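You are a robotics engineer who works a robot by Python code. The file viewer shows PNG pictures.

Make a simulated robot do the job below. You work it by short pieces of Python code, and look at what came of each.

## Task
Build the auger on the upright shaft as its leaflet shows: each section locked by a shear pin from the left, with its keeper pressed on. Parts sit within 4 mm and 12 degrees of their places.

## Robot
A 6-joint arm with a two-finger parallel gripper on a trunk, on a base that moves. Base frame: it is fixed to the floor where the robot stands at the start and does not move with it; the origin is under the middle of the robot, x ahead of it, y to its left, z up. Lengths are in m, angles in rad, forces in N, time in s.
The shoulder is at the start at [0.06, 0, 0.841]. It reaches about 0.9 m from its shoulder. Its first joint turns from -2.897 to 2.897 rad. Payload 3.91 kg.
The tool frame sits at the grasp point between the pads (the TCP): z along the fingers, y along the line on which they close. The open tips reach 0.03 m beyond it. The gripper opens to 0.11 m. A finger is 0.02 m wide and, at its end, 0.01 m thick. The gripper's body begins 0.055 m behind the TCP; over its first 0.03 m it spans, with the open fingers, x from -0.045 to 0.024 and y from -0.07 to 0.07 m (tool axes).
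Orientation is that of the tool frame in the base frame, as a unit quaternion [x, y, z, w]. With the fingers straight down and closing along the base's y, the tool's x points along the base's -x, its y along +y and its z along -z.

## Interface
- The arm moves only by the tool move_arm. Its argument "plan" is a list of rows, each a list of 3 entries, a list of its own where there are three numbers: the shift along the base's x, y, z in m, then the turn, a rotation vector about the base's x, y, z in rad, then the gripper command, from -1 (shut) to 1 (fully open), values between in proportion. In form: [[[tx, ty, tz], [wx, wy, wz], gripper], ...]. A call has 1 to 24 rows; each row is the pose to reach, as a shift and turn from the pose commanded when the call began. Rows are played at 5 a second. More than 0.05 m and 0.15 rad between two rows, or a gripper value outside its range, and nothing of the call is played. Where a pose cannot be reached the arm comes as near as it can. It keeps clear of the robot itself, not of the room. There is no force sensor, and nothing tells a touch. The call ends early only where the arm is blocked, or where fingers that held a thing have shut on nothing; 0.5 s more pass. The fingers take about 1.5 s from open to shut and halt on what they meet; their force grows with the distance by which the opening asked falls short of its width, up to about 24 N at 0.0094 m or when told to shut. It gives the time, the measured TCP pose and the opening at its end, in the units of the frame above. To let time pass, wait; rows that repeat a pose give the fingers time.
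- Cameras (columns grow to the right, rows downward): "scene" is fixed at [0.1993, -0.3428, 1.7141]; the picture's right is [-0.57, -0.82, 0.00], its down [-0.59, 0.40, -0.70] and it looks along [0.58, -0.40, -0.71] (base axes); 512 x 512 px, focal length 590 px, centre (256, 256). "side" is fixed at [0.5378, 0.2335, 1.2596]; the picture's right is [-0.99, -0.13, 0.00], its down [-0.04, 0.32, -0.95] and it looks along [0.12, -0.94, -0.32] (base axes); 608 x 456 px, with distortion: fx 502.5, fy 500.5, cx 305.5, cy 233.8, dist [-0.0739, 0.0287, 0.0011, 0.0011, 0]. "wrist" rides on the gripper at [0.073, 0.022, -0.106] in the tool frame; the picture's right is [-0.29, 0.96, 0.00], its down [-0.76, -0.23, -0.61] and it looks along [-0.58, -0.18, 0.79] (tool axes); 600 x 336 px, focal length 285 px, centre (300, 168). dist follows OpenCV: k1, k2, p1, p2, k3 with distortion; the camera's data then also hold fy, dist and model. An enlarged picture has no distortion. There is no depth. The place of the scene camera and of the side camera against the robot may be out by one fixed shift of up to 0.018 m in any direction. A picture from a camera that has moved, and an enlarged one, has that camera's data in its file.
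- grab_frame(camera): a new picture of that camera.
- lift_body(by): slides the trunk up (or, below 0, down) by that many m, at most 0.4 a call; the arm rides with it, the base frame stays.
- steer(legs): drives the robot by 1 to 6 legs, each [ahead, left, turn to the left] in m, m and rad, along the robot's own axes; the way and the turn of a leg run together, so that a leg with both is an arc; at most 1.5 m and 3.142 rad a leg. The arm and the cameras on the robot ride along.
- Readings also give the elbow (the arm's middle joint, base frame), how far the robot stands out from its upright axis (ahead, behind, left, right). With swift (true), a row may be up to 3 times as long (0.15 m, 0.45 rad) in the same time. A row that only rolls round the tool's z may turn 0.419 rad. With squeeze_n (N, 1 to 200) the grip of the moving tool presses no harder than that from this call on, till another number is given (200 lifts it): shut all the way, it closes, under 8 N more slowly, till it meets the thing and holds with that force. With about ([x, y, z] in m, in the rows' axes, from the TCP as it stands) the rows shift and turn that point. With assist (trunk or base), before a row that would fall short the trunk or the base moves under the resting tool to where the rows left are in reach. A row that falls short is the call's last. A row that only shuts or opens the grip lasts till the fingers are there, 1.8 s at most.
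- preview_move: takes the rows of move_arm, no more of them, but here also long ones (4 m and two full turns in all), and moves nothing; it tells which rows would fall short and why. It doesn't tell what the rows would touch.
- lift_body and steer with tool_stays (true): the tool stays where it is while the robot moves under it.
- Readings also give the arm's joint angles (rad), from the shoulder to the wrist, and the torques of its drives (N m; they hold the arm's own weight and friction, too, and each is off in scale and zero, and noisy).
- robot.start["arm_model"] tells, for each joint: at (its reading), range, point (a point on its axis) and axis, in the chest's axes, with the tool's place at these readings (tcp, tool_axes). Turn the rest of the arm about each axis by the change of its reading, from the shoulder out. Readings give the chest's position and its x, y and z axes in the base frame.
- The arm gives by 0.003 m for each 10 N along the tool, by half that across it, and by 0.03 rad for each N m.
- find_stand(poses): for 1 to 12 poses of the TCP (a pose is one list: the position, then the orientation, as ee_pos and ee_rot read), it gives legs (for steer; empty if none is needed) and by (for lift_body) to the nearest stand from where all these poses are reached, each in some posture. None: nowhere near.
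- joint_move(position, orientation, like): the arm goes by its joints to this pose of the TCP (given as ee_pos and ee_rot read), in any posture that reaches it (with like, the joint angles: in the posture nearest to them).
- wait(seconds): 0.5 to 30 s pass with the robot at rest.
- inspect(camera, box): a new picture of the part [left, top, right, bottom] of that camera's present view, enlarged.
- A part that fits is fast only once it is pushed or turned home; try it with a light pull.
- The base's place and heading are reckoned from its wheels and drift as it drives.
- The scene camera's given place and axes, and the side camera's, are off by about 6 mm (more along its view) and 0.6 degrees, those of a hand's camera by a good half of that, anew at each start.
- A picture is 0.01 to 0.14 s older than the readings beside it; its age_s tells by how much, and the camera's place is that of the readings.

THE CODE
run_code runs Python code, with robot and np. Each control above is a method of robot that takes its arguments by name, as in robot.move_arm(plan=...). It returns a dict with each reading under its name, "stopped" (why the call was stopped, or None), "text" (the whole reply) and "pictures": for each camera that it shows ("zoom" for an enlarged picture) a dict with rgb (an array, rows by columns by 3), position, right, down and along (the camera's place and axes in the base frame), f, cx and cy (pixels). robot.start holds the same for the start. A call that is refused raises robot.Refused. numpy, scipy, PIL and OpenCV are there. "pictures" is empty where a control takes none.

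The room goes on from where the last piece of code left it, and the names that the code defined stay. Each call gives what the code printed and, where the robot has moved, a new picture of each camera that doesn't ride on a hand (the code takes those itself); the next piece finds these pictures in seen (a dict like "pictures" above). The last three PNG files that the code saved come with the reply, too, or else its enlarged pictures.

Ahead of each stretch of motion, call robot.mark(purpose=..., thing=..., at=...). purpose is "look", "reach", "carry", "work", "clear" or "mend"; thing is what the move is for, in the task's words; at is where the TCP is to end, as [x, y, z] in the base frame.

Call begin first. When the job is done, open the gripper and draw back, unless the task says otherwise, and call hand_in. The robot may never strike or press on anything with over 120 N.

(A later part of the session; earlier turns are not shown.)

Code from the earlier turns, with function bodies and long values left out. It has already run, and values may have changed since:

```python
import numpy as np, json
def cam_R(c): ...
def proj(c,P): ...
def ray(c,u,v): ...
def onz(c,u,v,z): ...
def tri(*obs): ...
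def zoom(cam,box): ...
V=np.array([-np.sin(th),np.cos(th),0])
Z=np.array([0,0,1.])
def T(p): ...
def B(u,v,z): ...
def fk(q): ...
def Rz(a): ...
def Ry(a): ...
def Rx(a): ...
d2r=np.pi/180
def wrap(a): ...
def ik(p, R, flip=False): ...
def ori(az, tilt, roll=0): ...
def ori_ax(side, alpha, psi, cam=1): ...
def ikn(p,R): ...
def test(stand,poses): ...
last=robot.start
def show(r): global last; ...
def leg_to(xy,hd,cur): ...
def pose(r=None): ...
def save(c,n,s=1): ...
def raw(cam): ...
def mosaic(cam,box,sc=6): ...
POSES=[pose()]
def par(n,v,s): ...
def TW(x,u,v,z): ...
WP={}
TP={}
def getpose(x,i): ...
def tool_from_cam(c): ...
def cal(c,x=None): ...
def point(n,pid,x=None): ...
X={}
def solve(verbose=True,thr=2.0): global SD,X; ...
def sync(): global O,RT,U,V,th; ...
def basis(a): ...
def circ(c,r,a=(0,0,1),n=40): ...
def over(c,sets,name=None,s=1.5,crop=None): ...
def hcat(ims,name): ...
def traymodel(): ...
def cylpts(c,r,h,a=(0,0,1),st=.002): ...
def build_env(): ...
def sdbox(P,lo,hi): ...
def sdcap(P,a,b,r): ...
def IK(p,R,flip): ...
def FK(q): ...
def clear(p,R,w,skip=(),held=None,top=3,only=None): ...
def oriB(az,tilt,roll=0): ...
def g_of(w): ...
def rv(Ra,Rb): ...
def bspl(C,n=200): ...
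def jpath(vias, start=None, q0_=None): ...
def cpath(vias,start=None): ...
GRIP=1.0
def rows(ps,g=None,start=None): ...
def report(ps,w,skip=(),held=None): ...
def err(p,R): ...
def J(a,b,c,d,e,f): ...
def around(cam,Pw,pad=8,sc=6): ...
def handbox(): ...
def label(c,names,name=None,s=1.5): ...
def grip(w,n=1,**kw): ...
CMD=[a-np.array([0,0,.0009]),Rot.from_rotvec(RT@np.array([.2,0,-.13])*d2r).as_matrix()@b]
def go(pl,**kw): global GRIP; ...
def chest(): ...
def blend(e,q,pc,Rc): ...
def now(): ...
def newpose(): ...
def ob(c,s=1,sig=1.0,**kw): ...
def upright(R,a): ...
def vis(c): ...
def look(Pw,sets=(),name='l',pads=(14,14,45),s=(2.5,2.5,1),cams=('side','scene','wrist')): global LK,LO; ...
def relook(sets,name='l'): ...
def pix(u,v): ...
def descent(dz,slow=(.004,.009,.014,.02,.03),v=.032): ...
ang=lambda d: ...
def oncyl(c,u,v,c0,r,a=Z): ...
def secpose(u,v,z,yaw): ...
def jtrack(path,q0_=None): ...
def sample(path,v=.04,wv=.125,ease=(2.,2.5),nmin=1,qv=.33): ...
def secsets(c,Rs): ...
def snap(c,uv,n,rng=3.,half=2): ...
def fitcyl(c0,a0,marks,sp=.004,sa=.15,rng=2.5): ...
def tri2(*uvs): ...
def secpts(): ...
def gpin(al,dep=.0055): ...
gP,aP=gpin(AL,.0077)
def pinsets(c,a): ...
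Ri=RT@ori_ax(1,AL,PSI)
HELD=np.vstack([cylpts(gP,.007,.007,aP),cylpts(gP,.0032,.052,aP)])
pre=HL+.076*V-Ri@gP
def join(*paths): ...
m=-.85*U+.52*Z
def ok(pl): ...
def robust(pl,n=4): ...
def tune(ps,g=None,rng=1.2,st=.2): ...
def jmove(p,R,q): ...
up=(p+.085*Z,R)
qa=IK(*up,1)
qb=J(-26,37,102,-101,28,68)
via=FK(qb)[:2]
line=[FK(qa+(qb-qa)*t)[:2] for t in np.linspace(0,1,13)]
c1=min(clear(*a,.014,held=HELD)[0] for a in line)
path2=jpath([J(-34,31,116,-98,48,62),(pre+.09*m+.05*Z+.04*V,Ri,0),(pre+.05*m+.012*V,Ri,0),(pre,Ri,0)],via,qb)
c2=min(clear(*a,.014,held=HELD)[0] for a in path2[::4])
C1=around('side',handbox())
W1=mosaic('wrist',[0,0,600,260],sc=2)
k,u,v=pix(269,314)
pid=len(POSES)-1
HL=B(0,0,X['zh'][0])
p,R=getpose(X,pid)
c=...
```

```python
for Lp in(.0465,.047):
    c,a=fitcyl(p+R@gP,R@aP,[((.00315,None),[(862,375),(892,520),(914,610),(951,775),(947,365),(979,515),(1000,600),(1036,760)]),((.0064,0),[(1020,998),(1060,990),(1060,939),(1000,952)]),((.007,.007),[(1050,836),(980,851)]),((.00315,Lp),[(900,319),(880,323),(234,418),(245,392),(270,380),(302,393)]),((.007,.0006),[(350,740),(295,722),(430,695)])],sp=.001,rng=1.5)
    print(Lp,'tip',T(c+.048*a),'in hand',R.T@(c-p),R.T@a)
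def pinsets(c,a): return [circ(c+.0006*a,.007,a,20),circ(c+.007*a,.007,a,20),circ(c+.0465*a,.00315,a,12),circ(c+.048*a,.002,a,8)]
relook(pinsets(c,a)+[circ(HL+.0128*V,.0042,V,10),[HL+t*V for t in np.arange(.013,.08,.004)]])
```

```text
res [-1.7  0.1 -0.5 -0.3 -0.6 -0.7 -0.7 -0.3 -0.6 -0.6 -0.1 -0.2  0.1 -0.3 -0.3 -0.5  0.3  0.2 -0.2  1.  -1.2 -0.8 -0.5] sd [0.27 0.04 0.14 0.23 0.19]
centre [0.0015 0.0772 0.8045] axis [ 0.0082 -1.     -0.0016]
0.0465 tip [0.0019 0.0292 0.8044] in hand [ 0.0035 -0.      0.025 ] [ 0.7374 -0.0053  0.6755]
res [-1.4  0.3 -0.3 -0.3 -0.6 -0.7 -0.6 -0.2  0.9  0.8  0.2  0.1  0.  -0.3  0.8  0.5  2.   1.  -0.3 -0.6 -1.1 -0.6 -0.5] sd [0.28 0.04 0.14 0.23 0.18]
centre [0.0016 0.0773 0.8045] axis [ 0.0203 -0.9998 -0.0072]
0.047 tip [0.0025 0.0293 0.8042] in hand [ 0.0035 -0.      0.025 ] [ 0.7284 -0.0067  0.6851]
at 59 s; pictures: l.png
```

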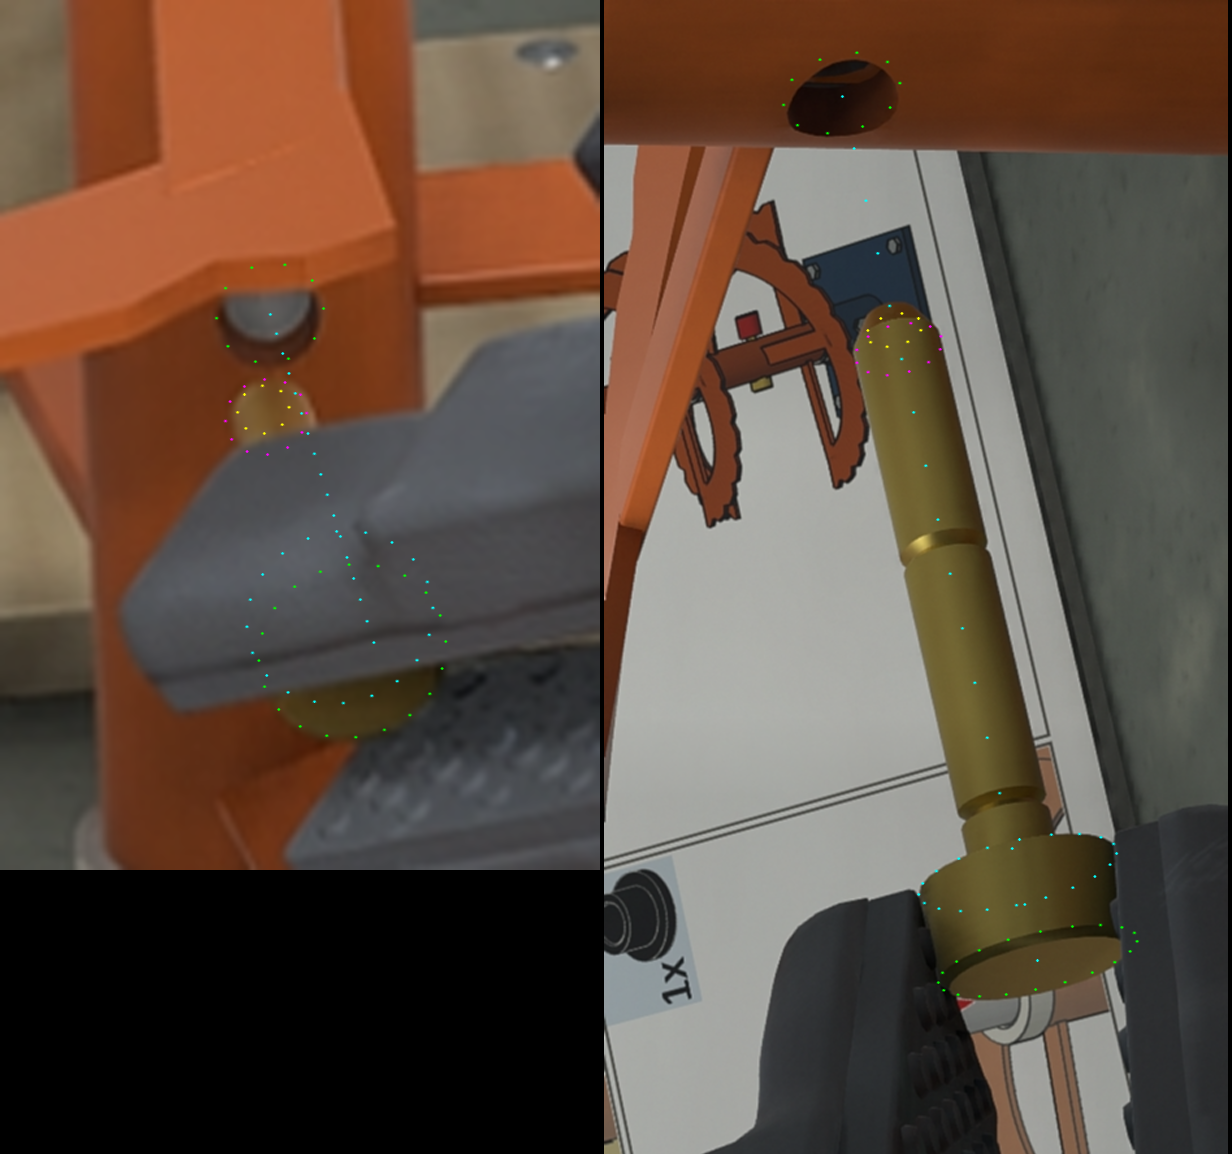

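```python
gP=np.array([.0035,0,.025]);aP=np.array([.74,-.005,.6726])
robot.mark(purpose='work',thing='first shear pin',at=(HL+.0204*V-Ri@gP).tolist())
def slide(ds,w_=(0,0,0),g=None,**kw): return go([[(RT@np.array(d)/1000).tolist(),list(w_),GRIP if g is None else g] for d in ds],**kw)
slide([(-.8,-3,.4),(-1.2,-8,.5),(-1.2,-12,.5),(-1.2,-13.5,.5)]);p,R=newpose();c=p+R@gP;a=R@aP;print(T(c+.048*a))
look([c,HL],[circ(c+.0465*a,.00315,a,12),[HL+t*V for t in np.arange(.013,.08,.004)]],s=(5,2.2,1.3),pads=(8,10,25),cams=('side','wrist'))
```

```text
t 60.3 stopped None pos [0.7877, -0.7772, 0.8143] rot [-0.566, 0.609, -0.518, 0.201] w 0.013 
 q [-34.9  63.4   0.  113.5 -97.3  67.1  65.1] tq [0.19, -14.73, -0.72, -0.15, -0.16, 1.29, 0.21] chest [0.391, -0.9634, 1.0403] base [0.3892, -0.9611, 0.359]
 off cmd [ 1.19  0.7   0.56  0.11 -0.21 -0.1 ] reading-cam [-0.1  0.6 -0. ]
[0.001 0.016 0.806]
at 60 s; pictures: scene, side, l.png
```

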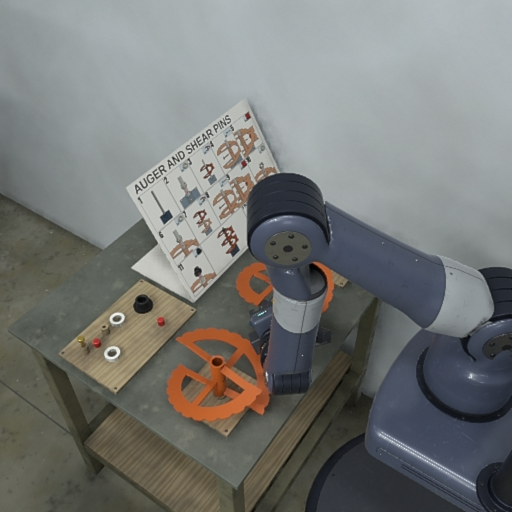

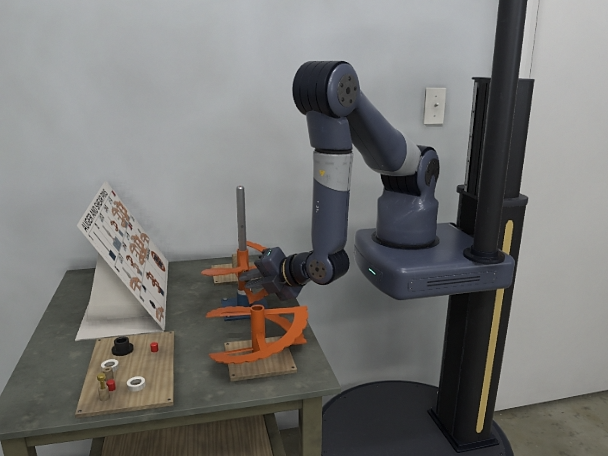

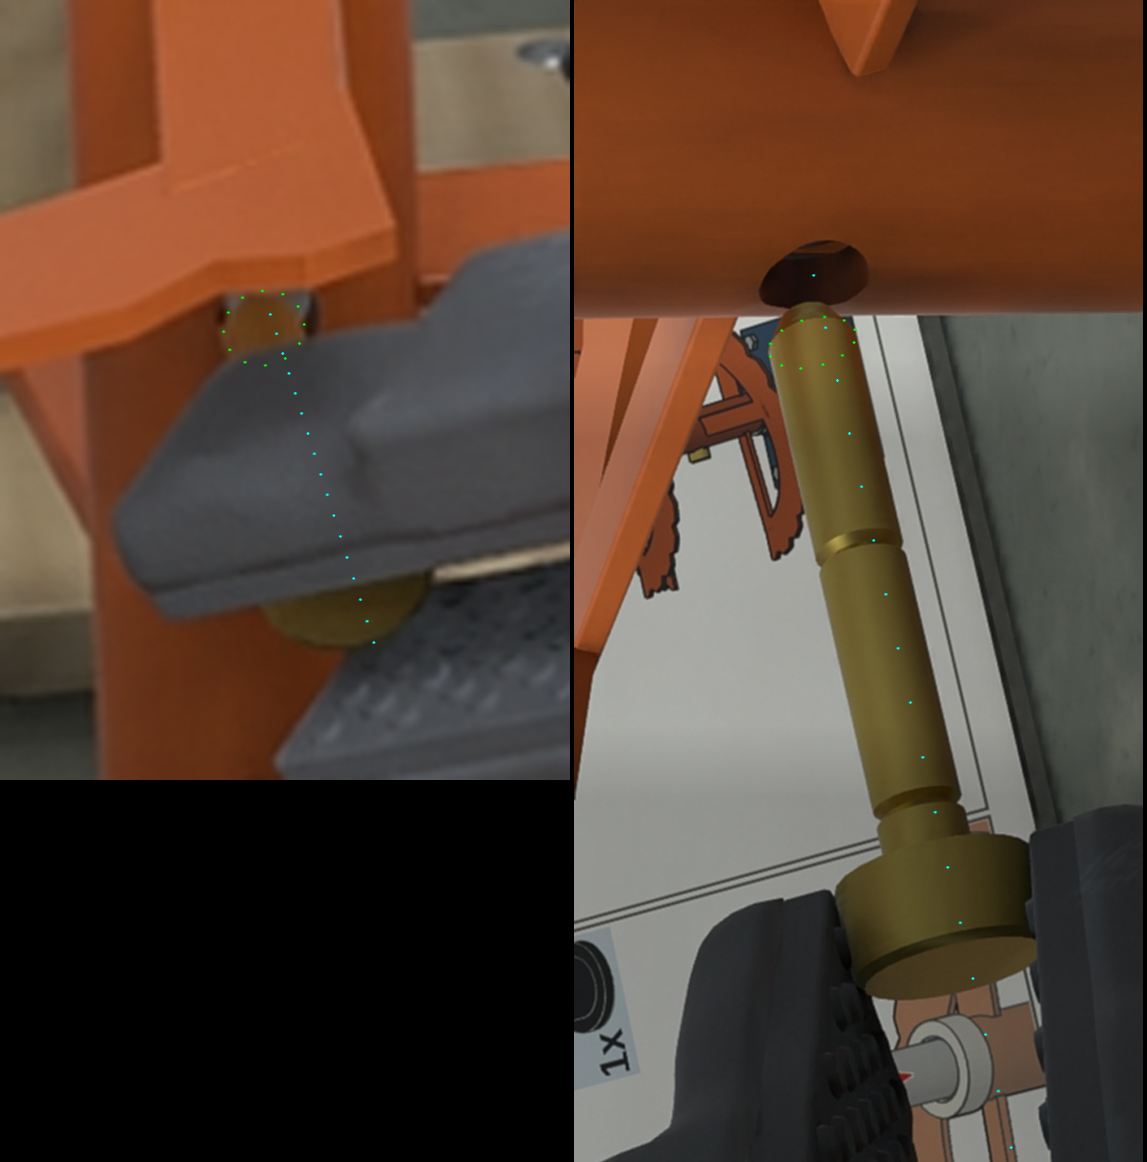

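```python
slide([(-.6,-1.5,-.5),(-.8,-4,-.6),(-.8,-7,-.6),(-.8,-10,-.6),(-.8,-15,-.6),(-.8,-20,-.6),(-.8,-25,-.6),(-.8,-29,-.6),(-.8,-33,-.6),(-.8,-37,-.6),(-.8,-40,-.6)],squeeze_n=20)
def pinlook(H):
    global p,R,c,a
    p,R=newpose();c=p+R@gP;a=R@aP;print('head top',T(c))
    look([c,H-.03*V],pinsets(c,a)[:3],s=(5,2.2,1.3),pads=(12,10,25),cams=('side','wrist'))
pinlook(HL)
```

```text
t 63.1 stopped None pos [0.8013, -0.816, 0.8134] rot [-0.566, 0.609, -0.518, 0.201] w 0.0127 
 q [ -28.2   63.9    0.   117.1 -105.7   67.8   69.4] tq [-0.17, -13.66, -0.69, 1.15, -0.1, 1.4, 0.28] chest [0.3911, -0.9635, 1.0403] base [0.3892, -0.9611, 0.359]
 off cmd [ 1.23  0.17  0.26  0.06 -0.07 -0.08] reading-cam [-0.2  0.  -0.1]
head top [-0.      0.0235  0.8051]
at 63 s; pictures: scene, side, l.png
```

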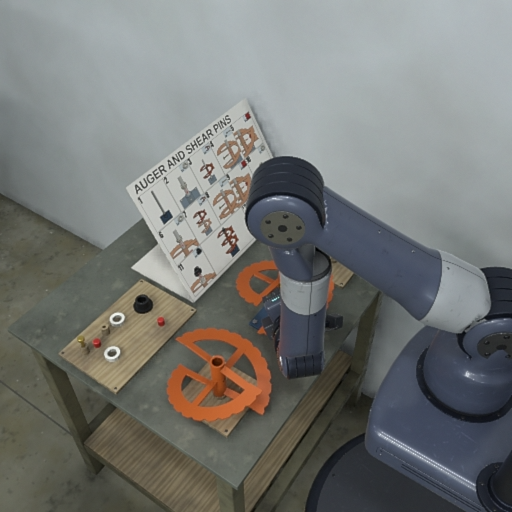

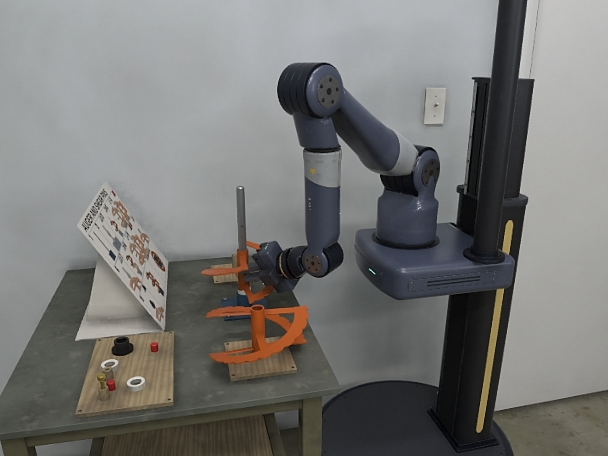

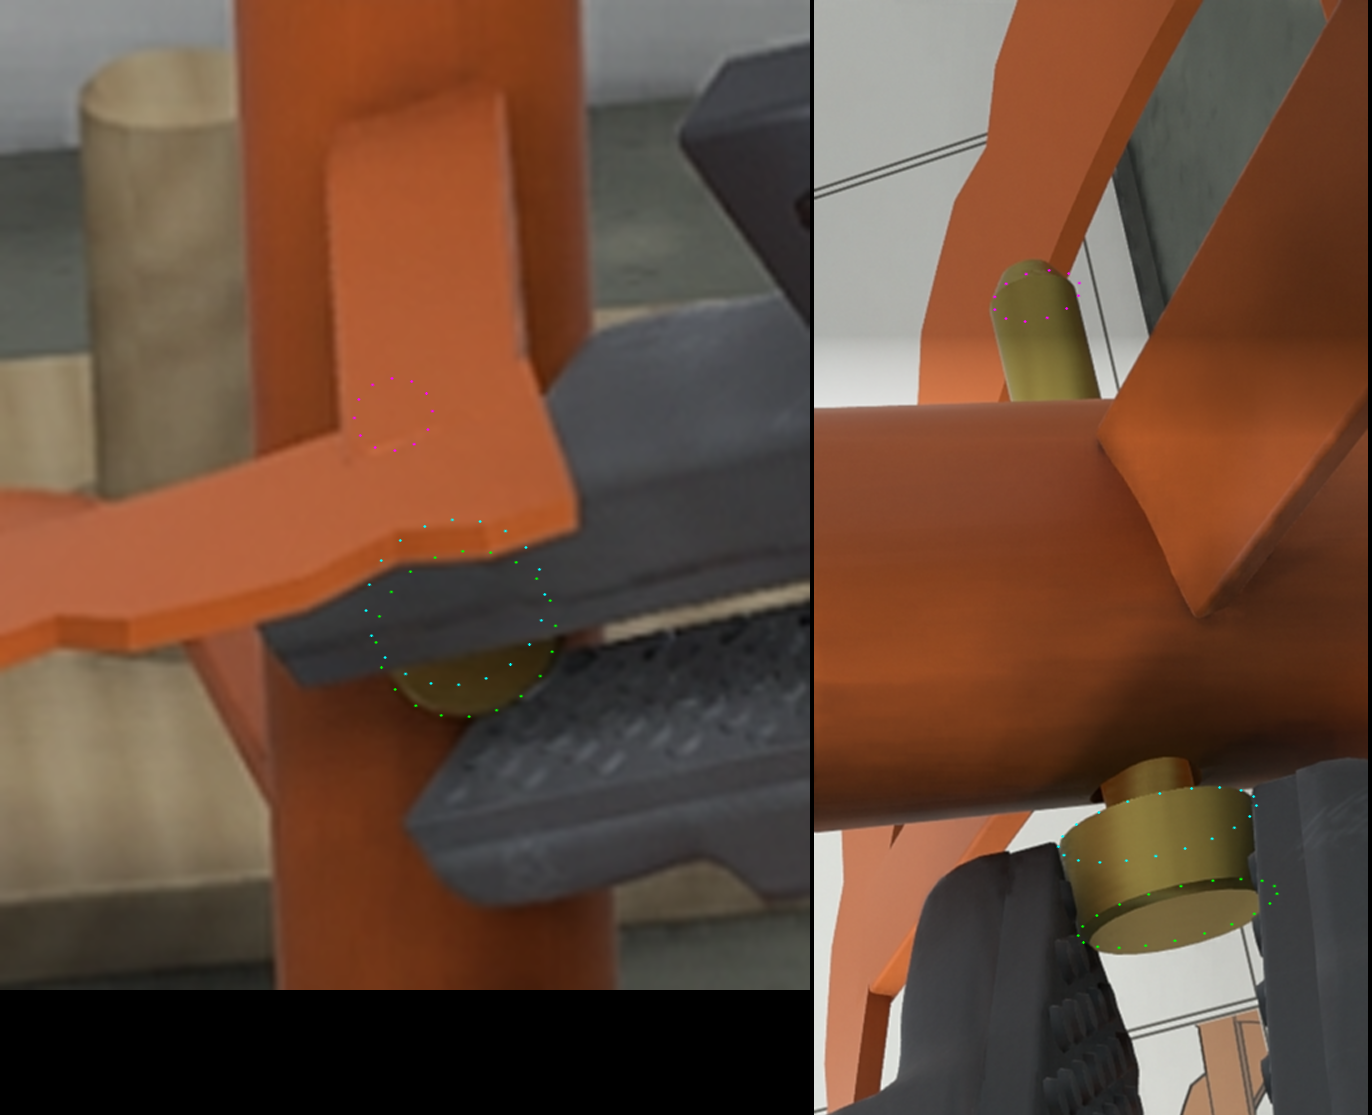

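```python
tq0=np.array(last['joint torques'])
def force(tq0):
    q=np.array(last['joint angles']);f=lambda q:(lambda a:a[0]+a[1]@[0,0,.028])(FK(q));Jm=np.array([(f(q+1e-5*e)-f(q))/1e-5 for e in np.eye(7)])
    return np.round(RT.T@np.linalg.lstsq(Jm,np.array(last['joint torques'])-tq0,rcond=None)[0],1)
slide([(0,-2,0),(0,-4,0),(0,-5.2,0),(0,-5.2,0)]);print('force',force(tq0));pinlook(HL)
```

```text
t 64.0 stopped None pos [0.8017, -0.8198, 0.8136] rot [-0.567, 0.608, -0.517, 0.202] w 0.0127 
 q [ -27.5   63.8    0.   117.6 -106.7   67.8   69.8] tq [1.35, -13.47, -0.69, 1.73, 0.72, 1.91, 0.2] chest [0.3909, -0.9631, 1.0403] base [0.3892, -0.9611, 0.359]
 off cmd [ 0.36  1.9   0.39  0.21 -0.05  0.08] reading-cam [-0.2 -0.2  0. ]
force [ 0.2 -4.1  0.8]
head top [-0.0008  0.0201  0.8052]
at 64 s; pictures: scene, side, l.png
```

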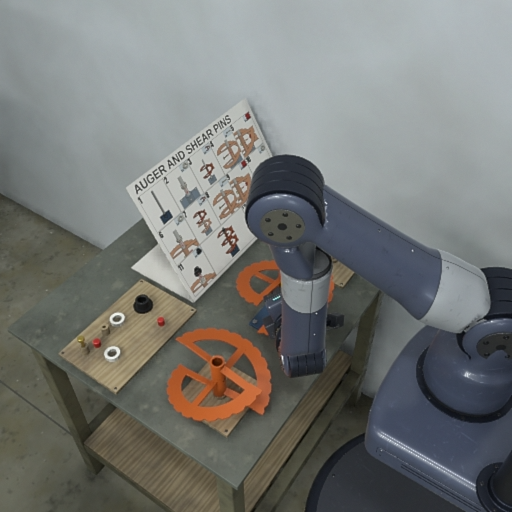

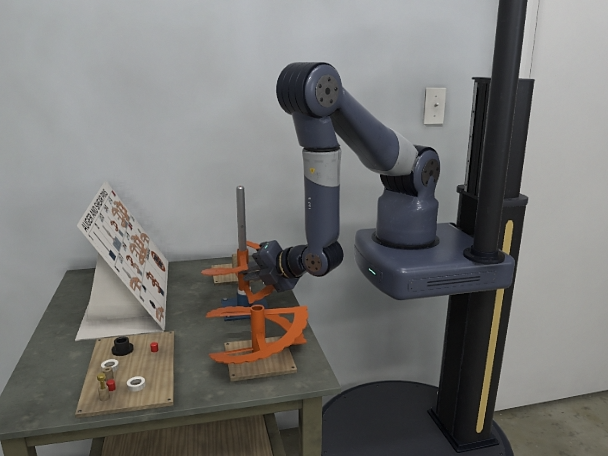

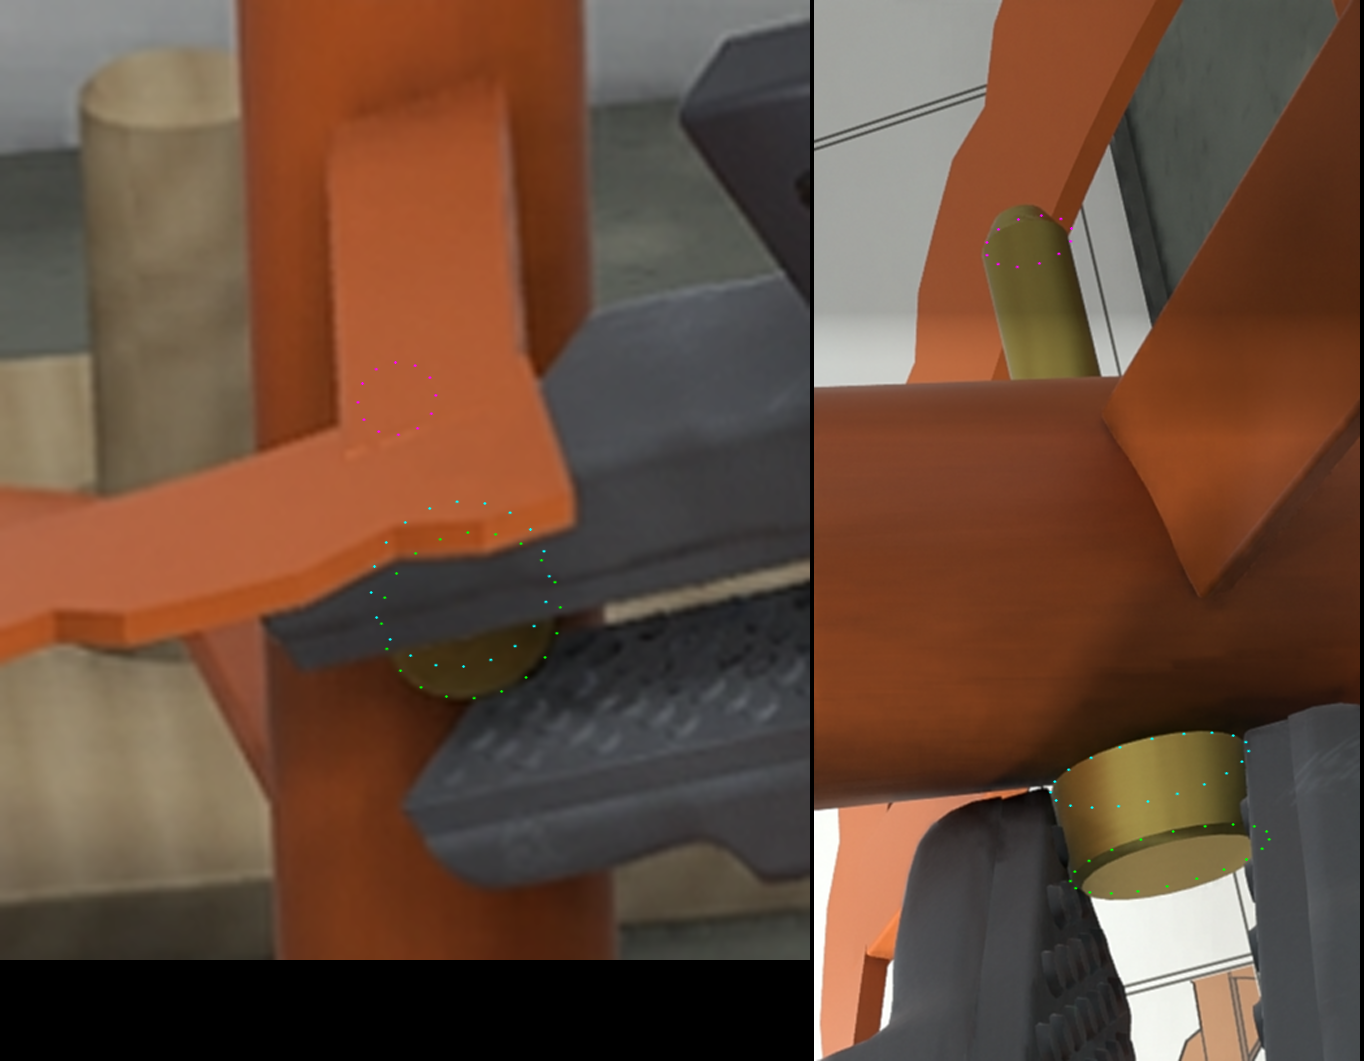

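```python
Wseat=LK['wrist']
slide([(0,-1.5,0),(0,-2.2,0),(0,-2.2,0)]);print('force',force(tq0));p,R=now();print(T(p+R@gP))
slide([(0,2,0),(0,4.5,0),(0,6,0),(0,6,0)]);print('force',force(tq0));pinlook(HL)
```

```text
t 64.7 stopped None pos [0.8015, -0.82, 0.8138] rot [-0.567, 0.608, -0.517, 0.203] w 0.0127 
 q [ -27.4   63.8    0.   117.8 -107.2   67.8   70.1] tq [2.56, -12.59, -0.68, 3.19, 1.43, 1.94, 0.25] chest [0.3909, -0.9623, 1.0397] base [0.3892, -0.961, 0.359]
 off cmd [ 0.1   3.78  0.57  0.29 -0.1   0.33] reading-cam [-0.2  0.   0. ]
force [-2.  -7.   0.6]
[-0.001   0.0198  0.8053]
t 65.6 stopped None pos [0.802, -0.8193, 0.8131] rot [-0.566, 0.609, -0.519, 0.2] w 0.0127 
 q [ -27.8   63.9    0.   117.2 -106.1   67.8   69.5] tq [-0.19, -14.53, -0.75, 0.9, -0.04, 1.29, 0.26] chest [0.3907, -0.9623, 1.0395] base [0.3893, -0.9613, 0.359]
 off cmd [ 0.89 -0.89  0.34  0.13 -0.12 -0.07] reading-cam [-0.3 -0.8 -0.4]
force [0.5 0.2 1.4]
head top [-0.0003  0.021   0.8052]
at 66 s; pictures: scene, side, l.png
```

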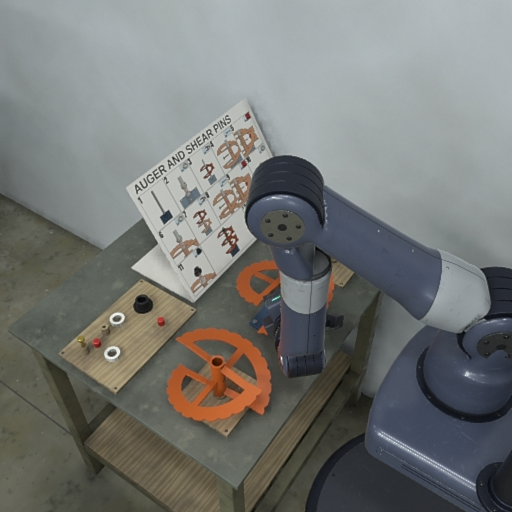

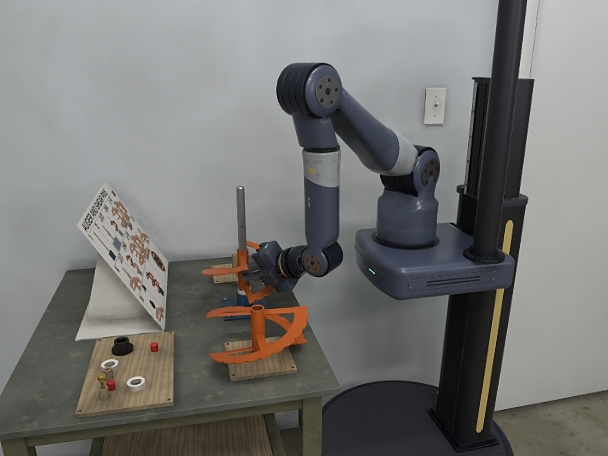

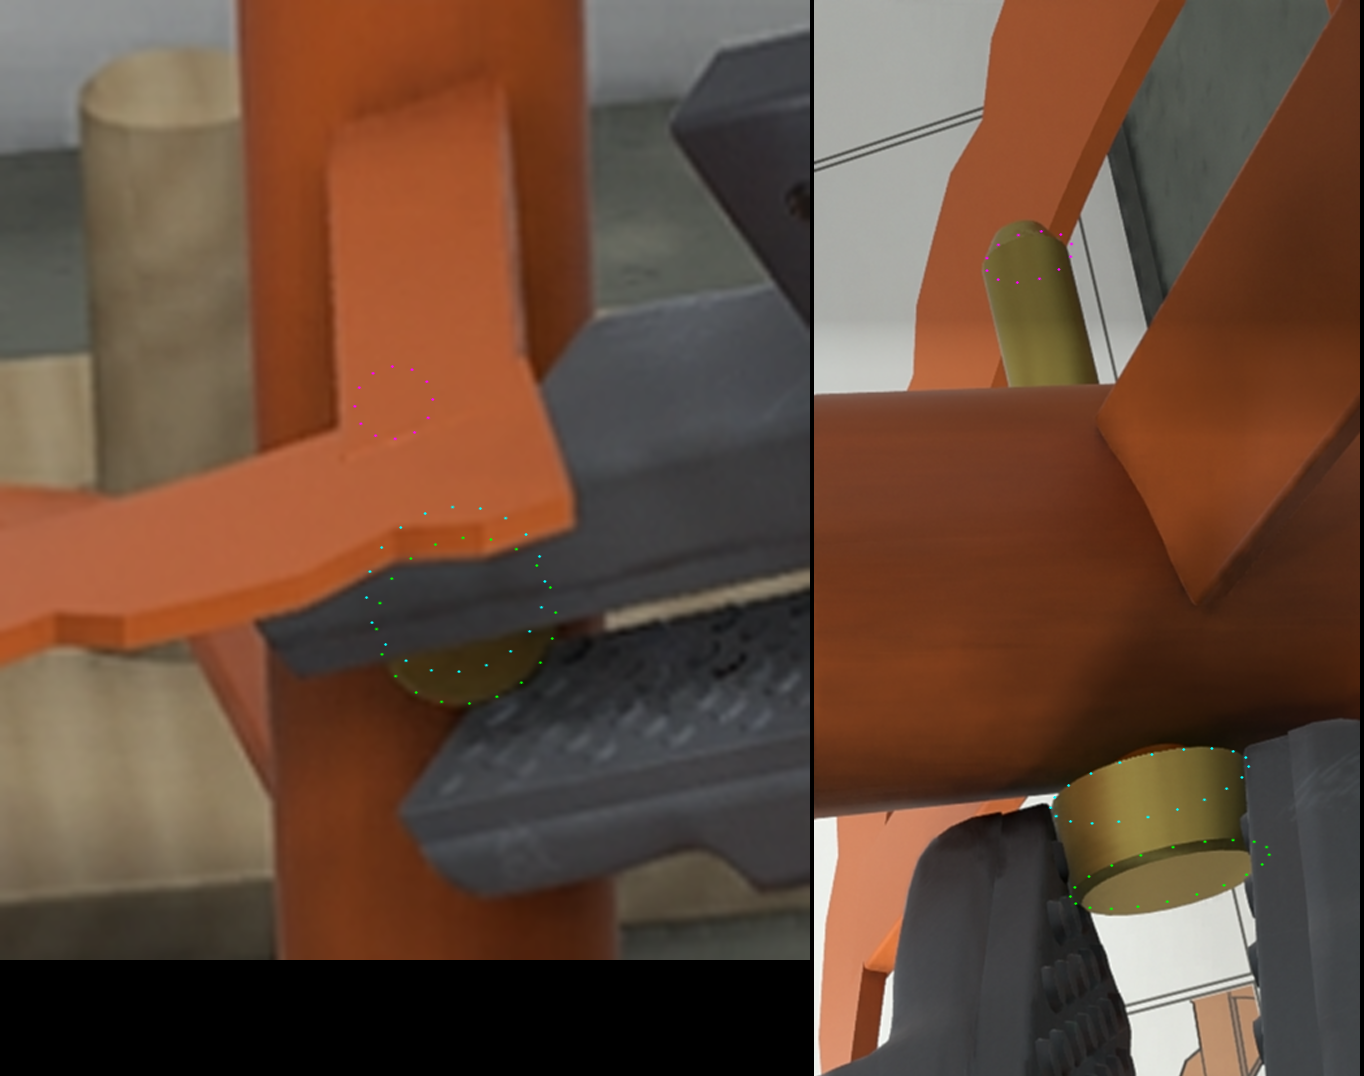

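```python
def hubgap(Wc,H,pin_top_tool,zs=(.012,.016,.02)):
    cc=cal(Wc);p,R=getpose(X,Wc['pid']);o=cc['position'];A=[];b=[]
    d=H-o;d[2]=0;L=np.linalg.norm(d);d/=L
    for sg in(1,-1):
        n=sg*np.cross(Z,d)*np.sqrt(1-(.0134/L)**2)-d*.0134/L
        for z in zs:
            P=H+.0134*n+z*Z;uv=proj(cc,[P,P+.001*n]);q,g=snap(Wc,uv[0],uv[1]-uv[0],12);_,r_=ray(cc,*q);nn=np.cross(Z,r_)*sg;nn/=np.linalg.norm(nn);A.append(nn@V);b.append(nn@(o-H)-.0134)
    A=np.array(A);b=np.array(b);dv=A@b/(A@A);hu=T(p+R@pin_top_tool)[1]-.007
    print('hub v',np.round(b/A*1000,2),'head underside',round(hu*1000,2),'gap',round((hu-dv-.0134)*1000,2))
hubgap(Wseat,HL,gP);hubgap(LK['wrist'],HL,gP)
```

```text
hub v [-0.3  -1.03 -1.02 -1.09 -1.08 -1.07] head underside 13.09 gap 0.61
hub v [ 0.81 -0.41 -0.41 -0.54 -0.56 -0.56] head underside 14.04 gap 0.9
at 66 s; pictures: none, as the robot has not moved
```

```python
slide([(0,1.5,0),(0,2.5,0),(0,2.5,0)]);print('force',force(tq0));pinlook(HL);hubgap(LK['wrist'],HL,gP)
```

```text
t 66.3 stopped None pos [0.8002, -0.8156, 0.8136] rot [-0.566, 0.609, -0.519, 0.2] w 0.0127 
 q [ -28.3   63.9    0.   117.  -105.5   67.8   69.3] tq [-0.07, -14.57, -0.63, 0.6, 0.0, 1.21, 0.19] chest [0.3907, -0.9621, 1.0395] base [0.3892, -0.9611, 0.359]
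 off cmd [ 0.9  -0.07  0.23  0.13 -0.17 -0.15] reading-cam [-0.7 -0.1  0.2]
force [ 1.4 -0.1  1. ]
head top [-0.0004  0.0243  0.8051]
hub v [-0.3  -0.32 -0.3  -0.43 -0.45 -0.51] head underside 17.34 gap 4.32
at 66 s; pictures: scene, side, l.png
```

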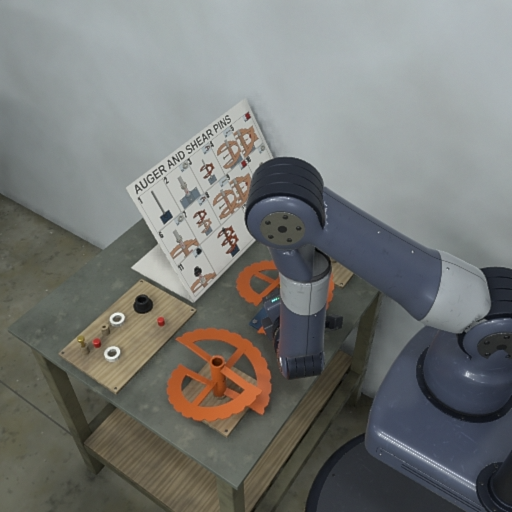

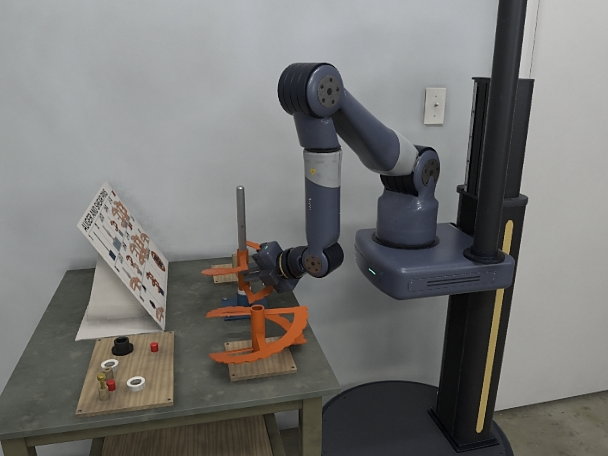

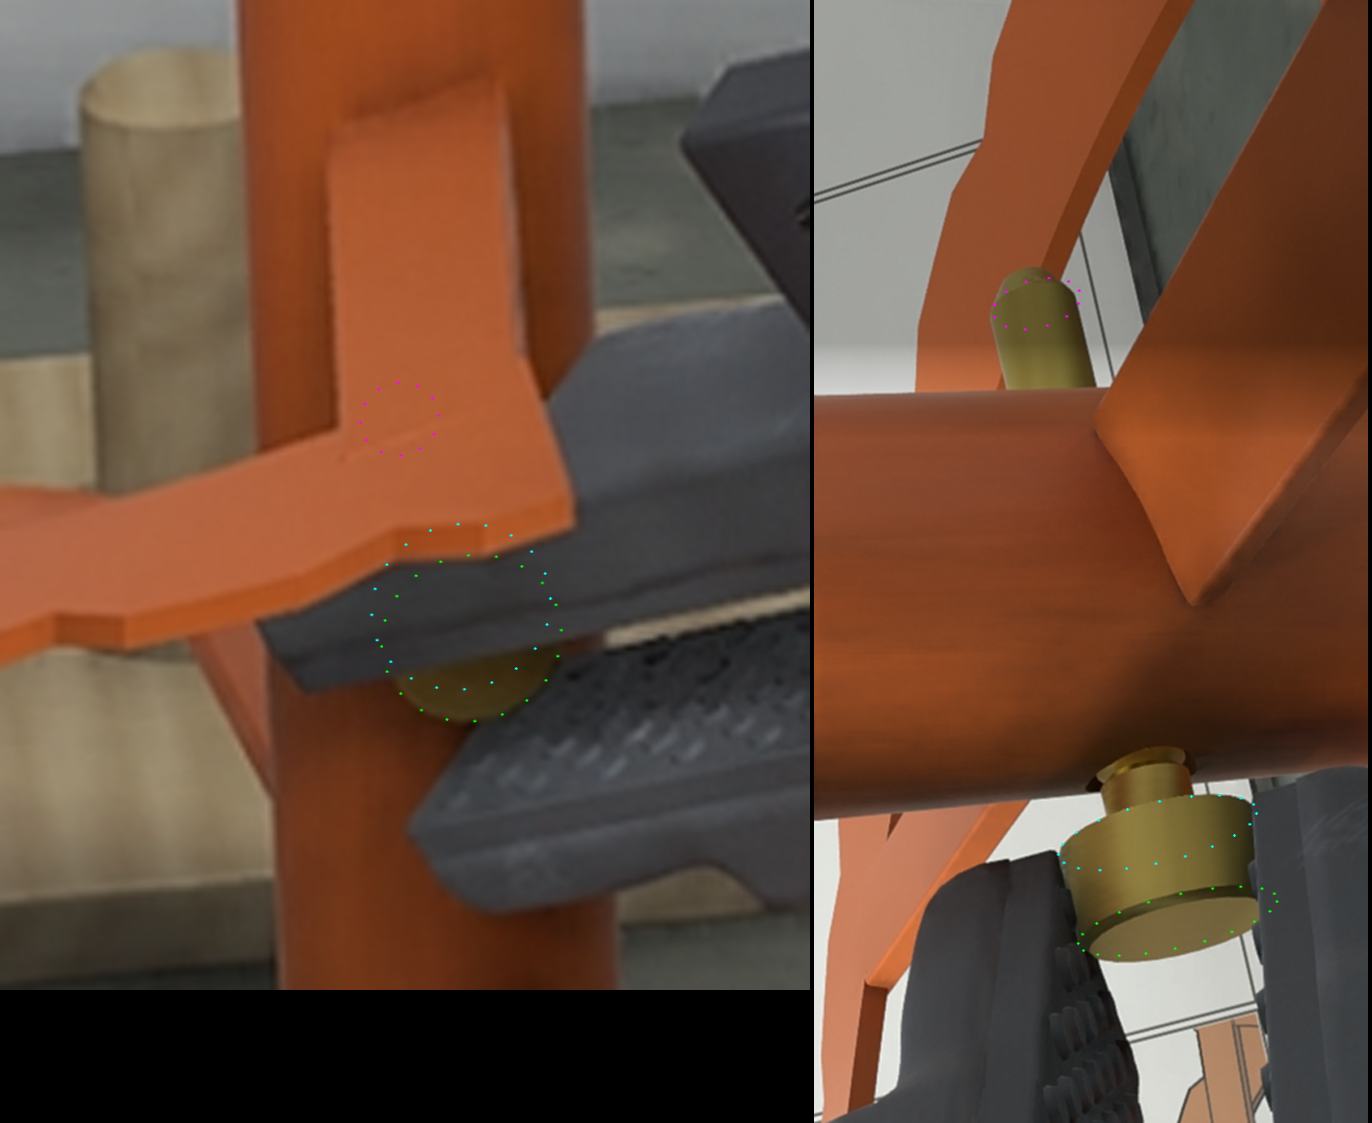

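```python
robot.mark(purpose='work',thing='first shear pin',at=(p-.0018*V).tolist())
g=g_of(.019);d=(RT@np.array([.0003,.0025,-.0002])).tolist();z3=[0,0,0]
go([[z3,z3,g],[d,z3,g],[d,z3,g],[d,z3,-1]],squeeze_n=20)
p,R=newpose();gP0=gP.copy();gP=gP+.0025*aP;tq0=np.array(last['joint torques'])
slide([(0,-2,0),(0,-4,0),(0,-6,0),(0,-8,0),(0,-10,0),(0,-11,0),(0,-11,0)]);print('force',force(tq0));pinlook(HL);hubgap(LK['wrist'],HL,gP)
```

```text
t 67.9 stopped None pos [0.7994, -0.8119, 0.8136] rot [-0.566, 0.608, -0.519, 0.199] w 0.0128 
 q [ -28.9   63.8    0.   116.6 -104.7   67.7   68.6] tq [-0.1, -14.4, -0.75, 0.91, 0.0, 1.27, 0.22] chest [0.3907, -0.9621, 1.0395] base [0.3892, -0.9611, 0.359]
 off cmd [ 1.28  0.9   0.73 -0.11 -0.01 -0.08] reading-cam [-0.9  0.2 -0.1]
t 69.4 stopped None pos [0.8016, -0.8197, 0.8133] rot [-0.568, 0.608, -0.516, 0.201] w 0.0128 
 q [ -27.4   63.8    0.   117.6 -107.1   67.7   69.7] tq [2.71, -14.09, -0.69, 3.44, 1.33, 2.53, 0.24] chest [0.3908, -0.9628, 1.0401] base [0.3892, -0.961, 0.359]
 off cmd [0.5  4.09 0.54 0.14 0.09 0.38] reading-cam [-0.7 -0.1 -0.2]
force [-3.2 -7.   3.8]
head top [-0.0003  0.0176  0.8051]
hub v [-0.09 -1.09 -1.08 -1.08 -1.07 -1.06] head underside 10.63 gap -1.87
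at 69 s; pictures: scene, side, l.png
```

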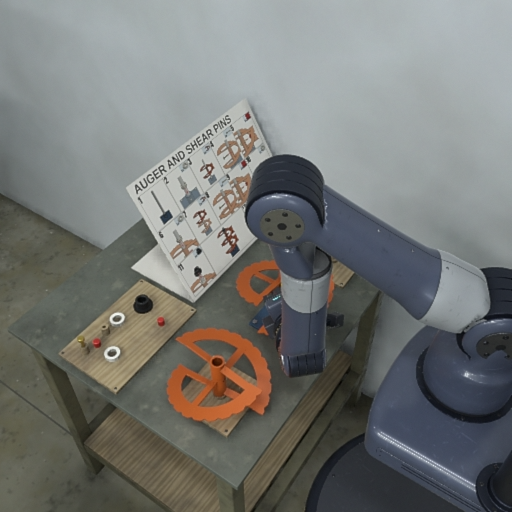

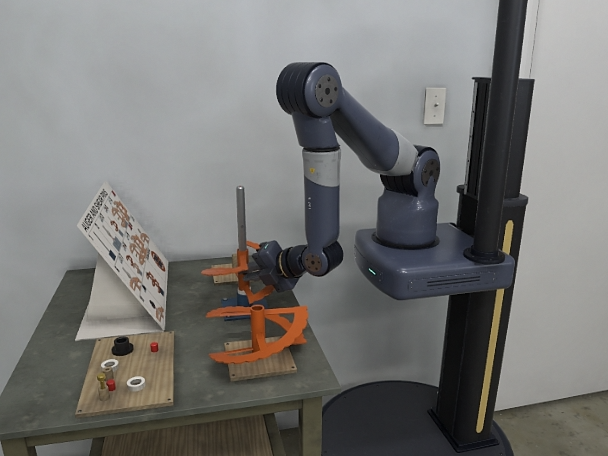

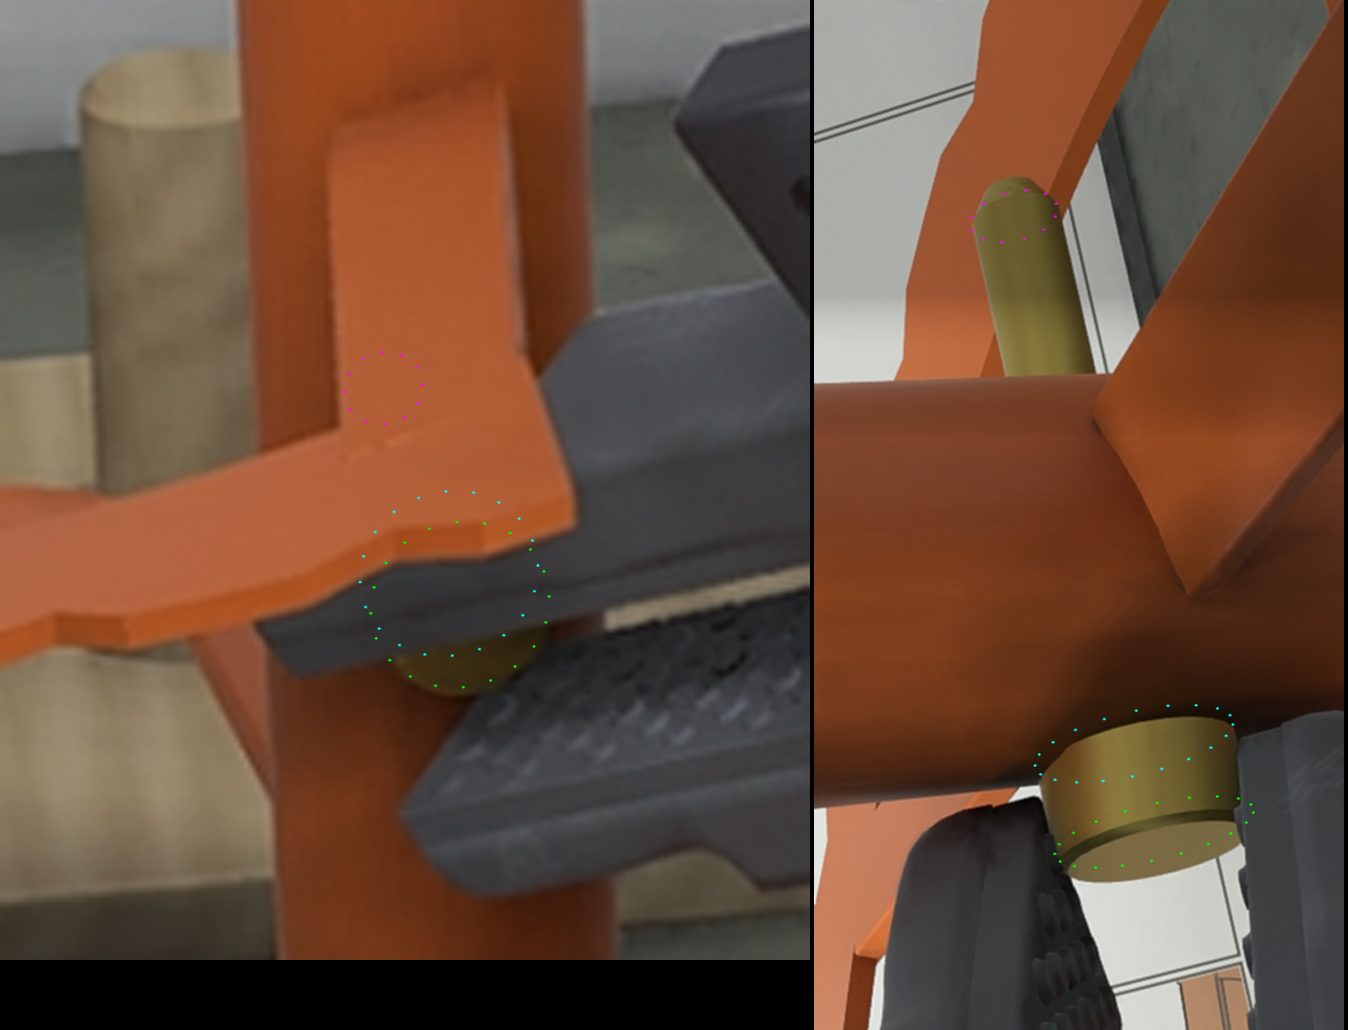

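```python
slide([(0,-2,0),(0,-4,0),(0,-4,0)],squeeze_n=200);print('force',force(tq0));p,R=now();print(T(p+R@gP))
slide([(0,3,0),(0,7,0),(0,10,0),(0,11,0),(0,11,0)]);print('force',force(tq0));pinlook(HL);hubgap(LK['wrist'],HL,gP)
```

```text
t 70.2 stopped None pos [0.8016, -0.8202, 0.8133] rot [-0.571, 0.607, -0.514, 0.205] w 0.0127 
 q [ -27.    63.8    0.   117.9 -107.9   67.7   70.2] tq [6.55, -12.9, -0.68, 5.29, 2.6, 3.15, 0.23] chest [0.3904, -0.9623, 1.0407] base [0.3891, -0.961, 0.359]
 off cmd [0.36 6.99 0.22 0.33 0.04 0.69] reading-cam [-0.8  0.6  0.1]
force [ -2.9 -16.7   3.4]
[-0.0003  0.0166  0.8047]
t 71.3 stopped None pos [0.8003, -0.8167, 0.8137] rot [-0.567, 0.607, -0.52, 0.2] w 0.0127 
 q [ -28.3   64.2    0.   117.  -105.6   68.    69.3] tq [-0.33, -13.06, -0.72, 1.48, 0.1, 0.77, 0.24] chest [0.3917, -0.9633, 1.0403] base [0.3893, -0.9614, 0.359]
 off cmd [ 0.17  0.5  -0.06 -0.2  -0.08 -0.1 ] reading-cam [-0.6 -0.2  0.8]
force [-1.7  0.6 -2.7]
head top [-0.0008  0.0209  0.8047]
hub v [-0.02 -0.   -0.   -0.23 -0.23 -0.25] head underside 13.89 gap 0.6
at 71 s; pictures: scene, side, l.png
```

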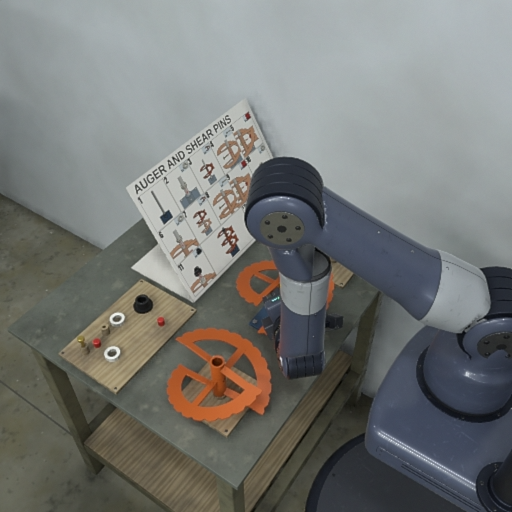

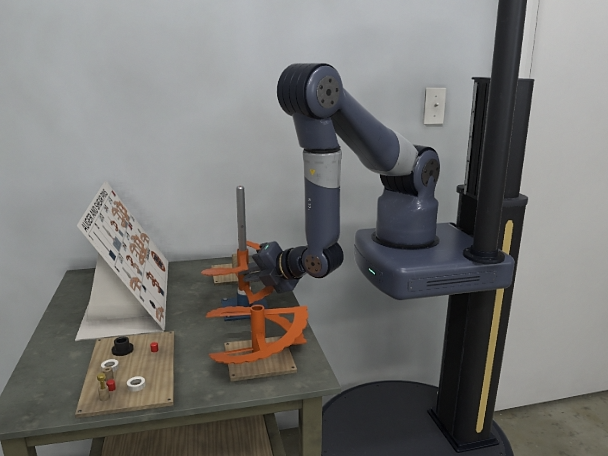

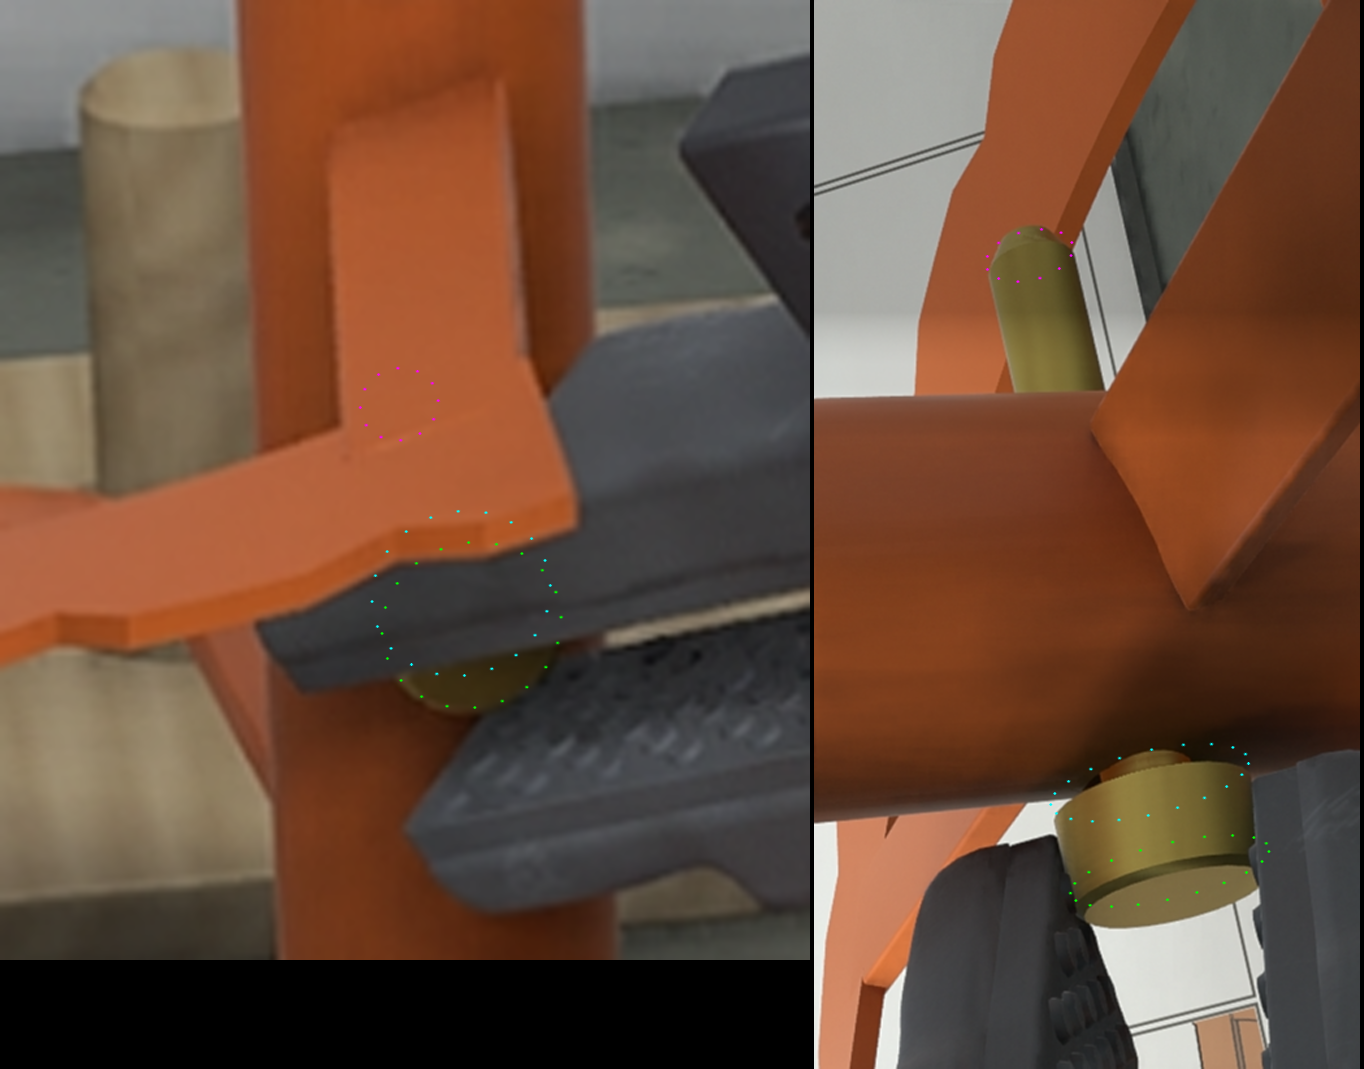

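```python
def gkeep(al,dep=.011):
    a=np.array([np.sin(al*d2r),0,np.cos(al*d2r)]);x=np.clip(al/40,-1,1)*.01
    return np.array([x,0,.03])-dep*a,a
HU=B(0,0,X['zh'][1])
for al in(0,6,12,18,25,35):
    for psi in(-40,-20,0,20,40,60,75,90,105,120):
        R_=RT@ori_ax(-1,al,psi);g_,a_=gkeep(al);p_=HL-(.0135+.015)*V-R_@g_
        cs=[c_ for c_ in clear(p_,R_,.022,only=['sec1','pegF'],top=12) if c_[2]!='tip'];c2=clear(p_-.02*V,R_,.014,only=['sec1','pegF'],top=1);c3=clear(p_-.075*V,R_,.014,top=1)
        if cs[0][0]>3 and c2[0][0]>3: print(al,psi,cs[:2],c2,c3,np.round(IK(p_,R_,0)/d2r).astype(int),np.round(IK(p_-.075*V+.11*Z,R_,0)[5]/d2r))
```

```text
6 60 [(3.7, 'sec1', 'body'), (15.2, 'sec1', 'finger')] [(18.1, 'pegF', 'wrist')] [(-16.4, 'wall', 'wrist')] [ 39  79   0  73  56 101  -7] 112.0
6 75 [(7.8, 'sec1', 'body'), (19.3, 'sec1', 'finger')] [(19.5, 'pegF', 'wrist')] [(-16.4, 'wall', 'wrist')] [ 38  79   0  72  55 101   8] 113.0
6 90 [(4.1, 'sec1', 'body'), (13.4, 'sec1', 'finger')] [(18.6, 'sec1', 'finger')] [(-16.4, 'wall', 'wrist')] [ 38  80   0  71  54 102  23] 114.0
25 -20 [(4.4, 'sec1', 'body'), (10.6, 'sec1', 'finger')] [(15.0, 'sec1', 'finger')] [(-4.5, 'pegF', 'body')] [ 43  84   0  82  73 103 -95] 110.0
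35 -20 [(6.5, 'sec1', 'body'), (10.5, 'sec1', 'finger')] [(14.9, 'sec1', 'finger')] [(9.6, 'pegF', 'body')] [ 44  86   0  87  81 103 -99] 107.0
at 71 s; pictures: none, as the robot has not moved
```

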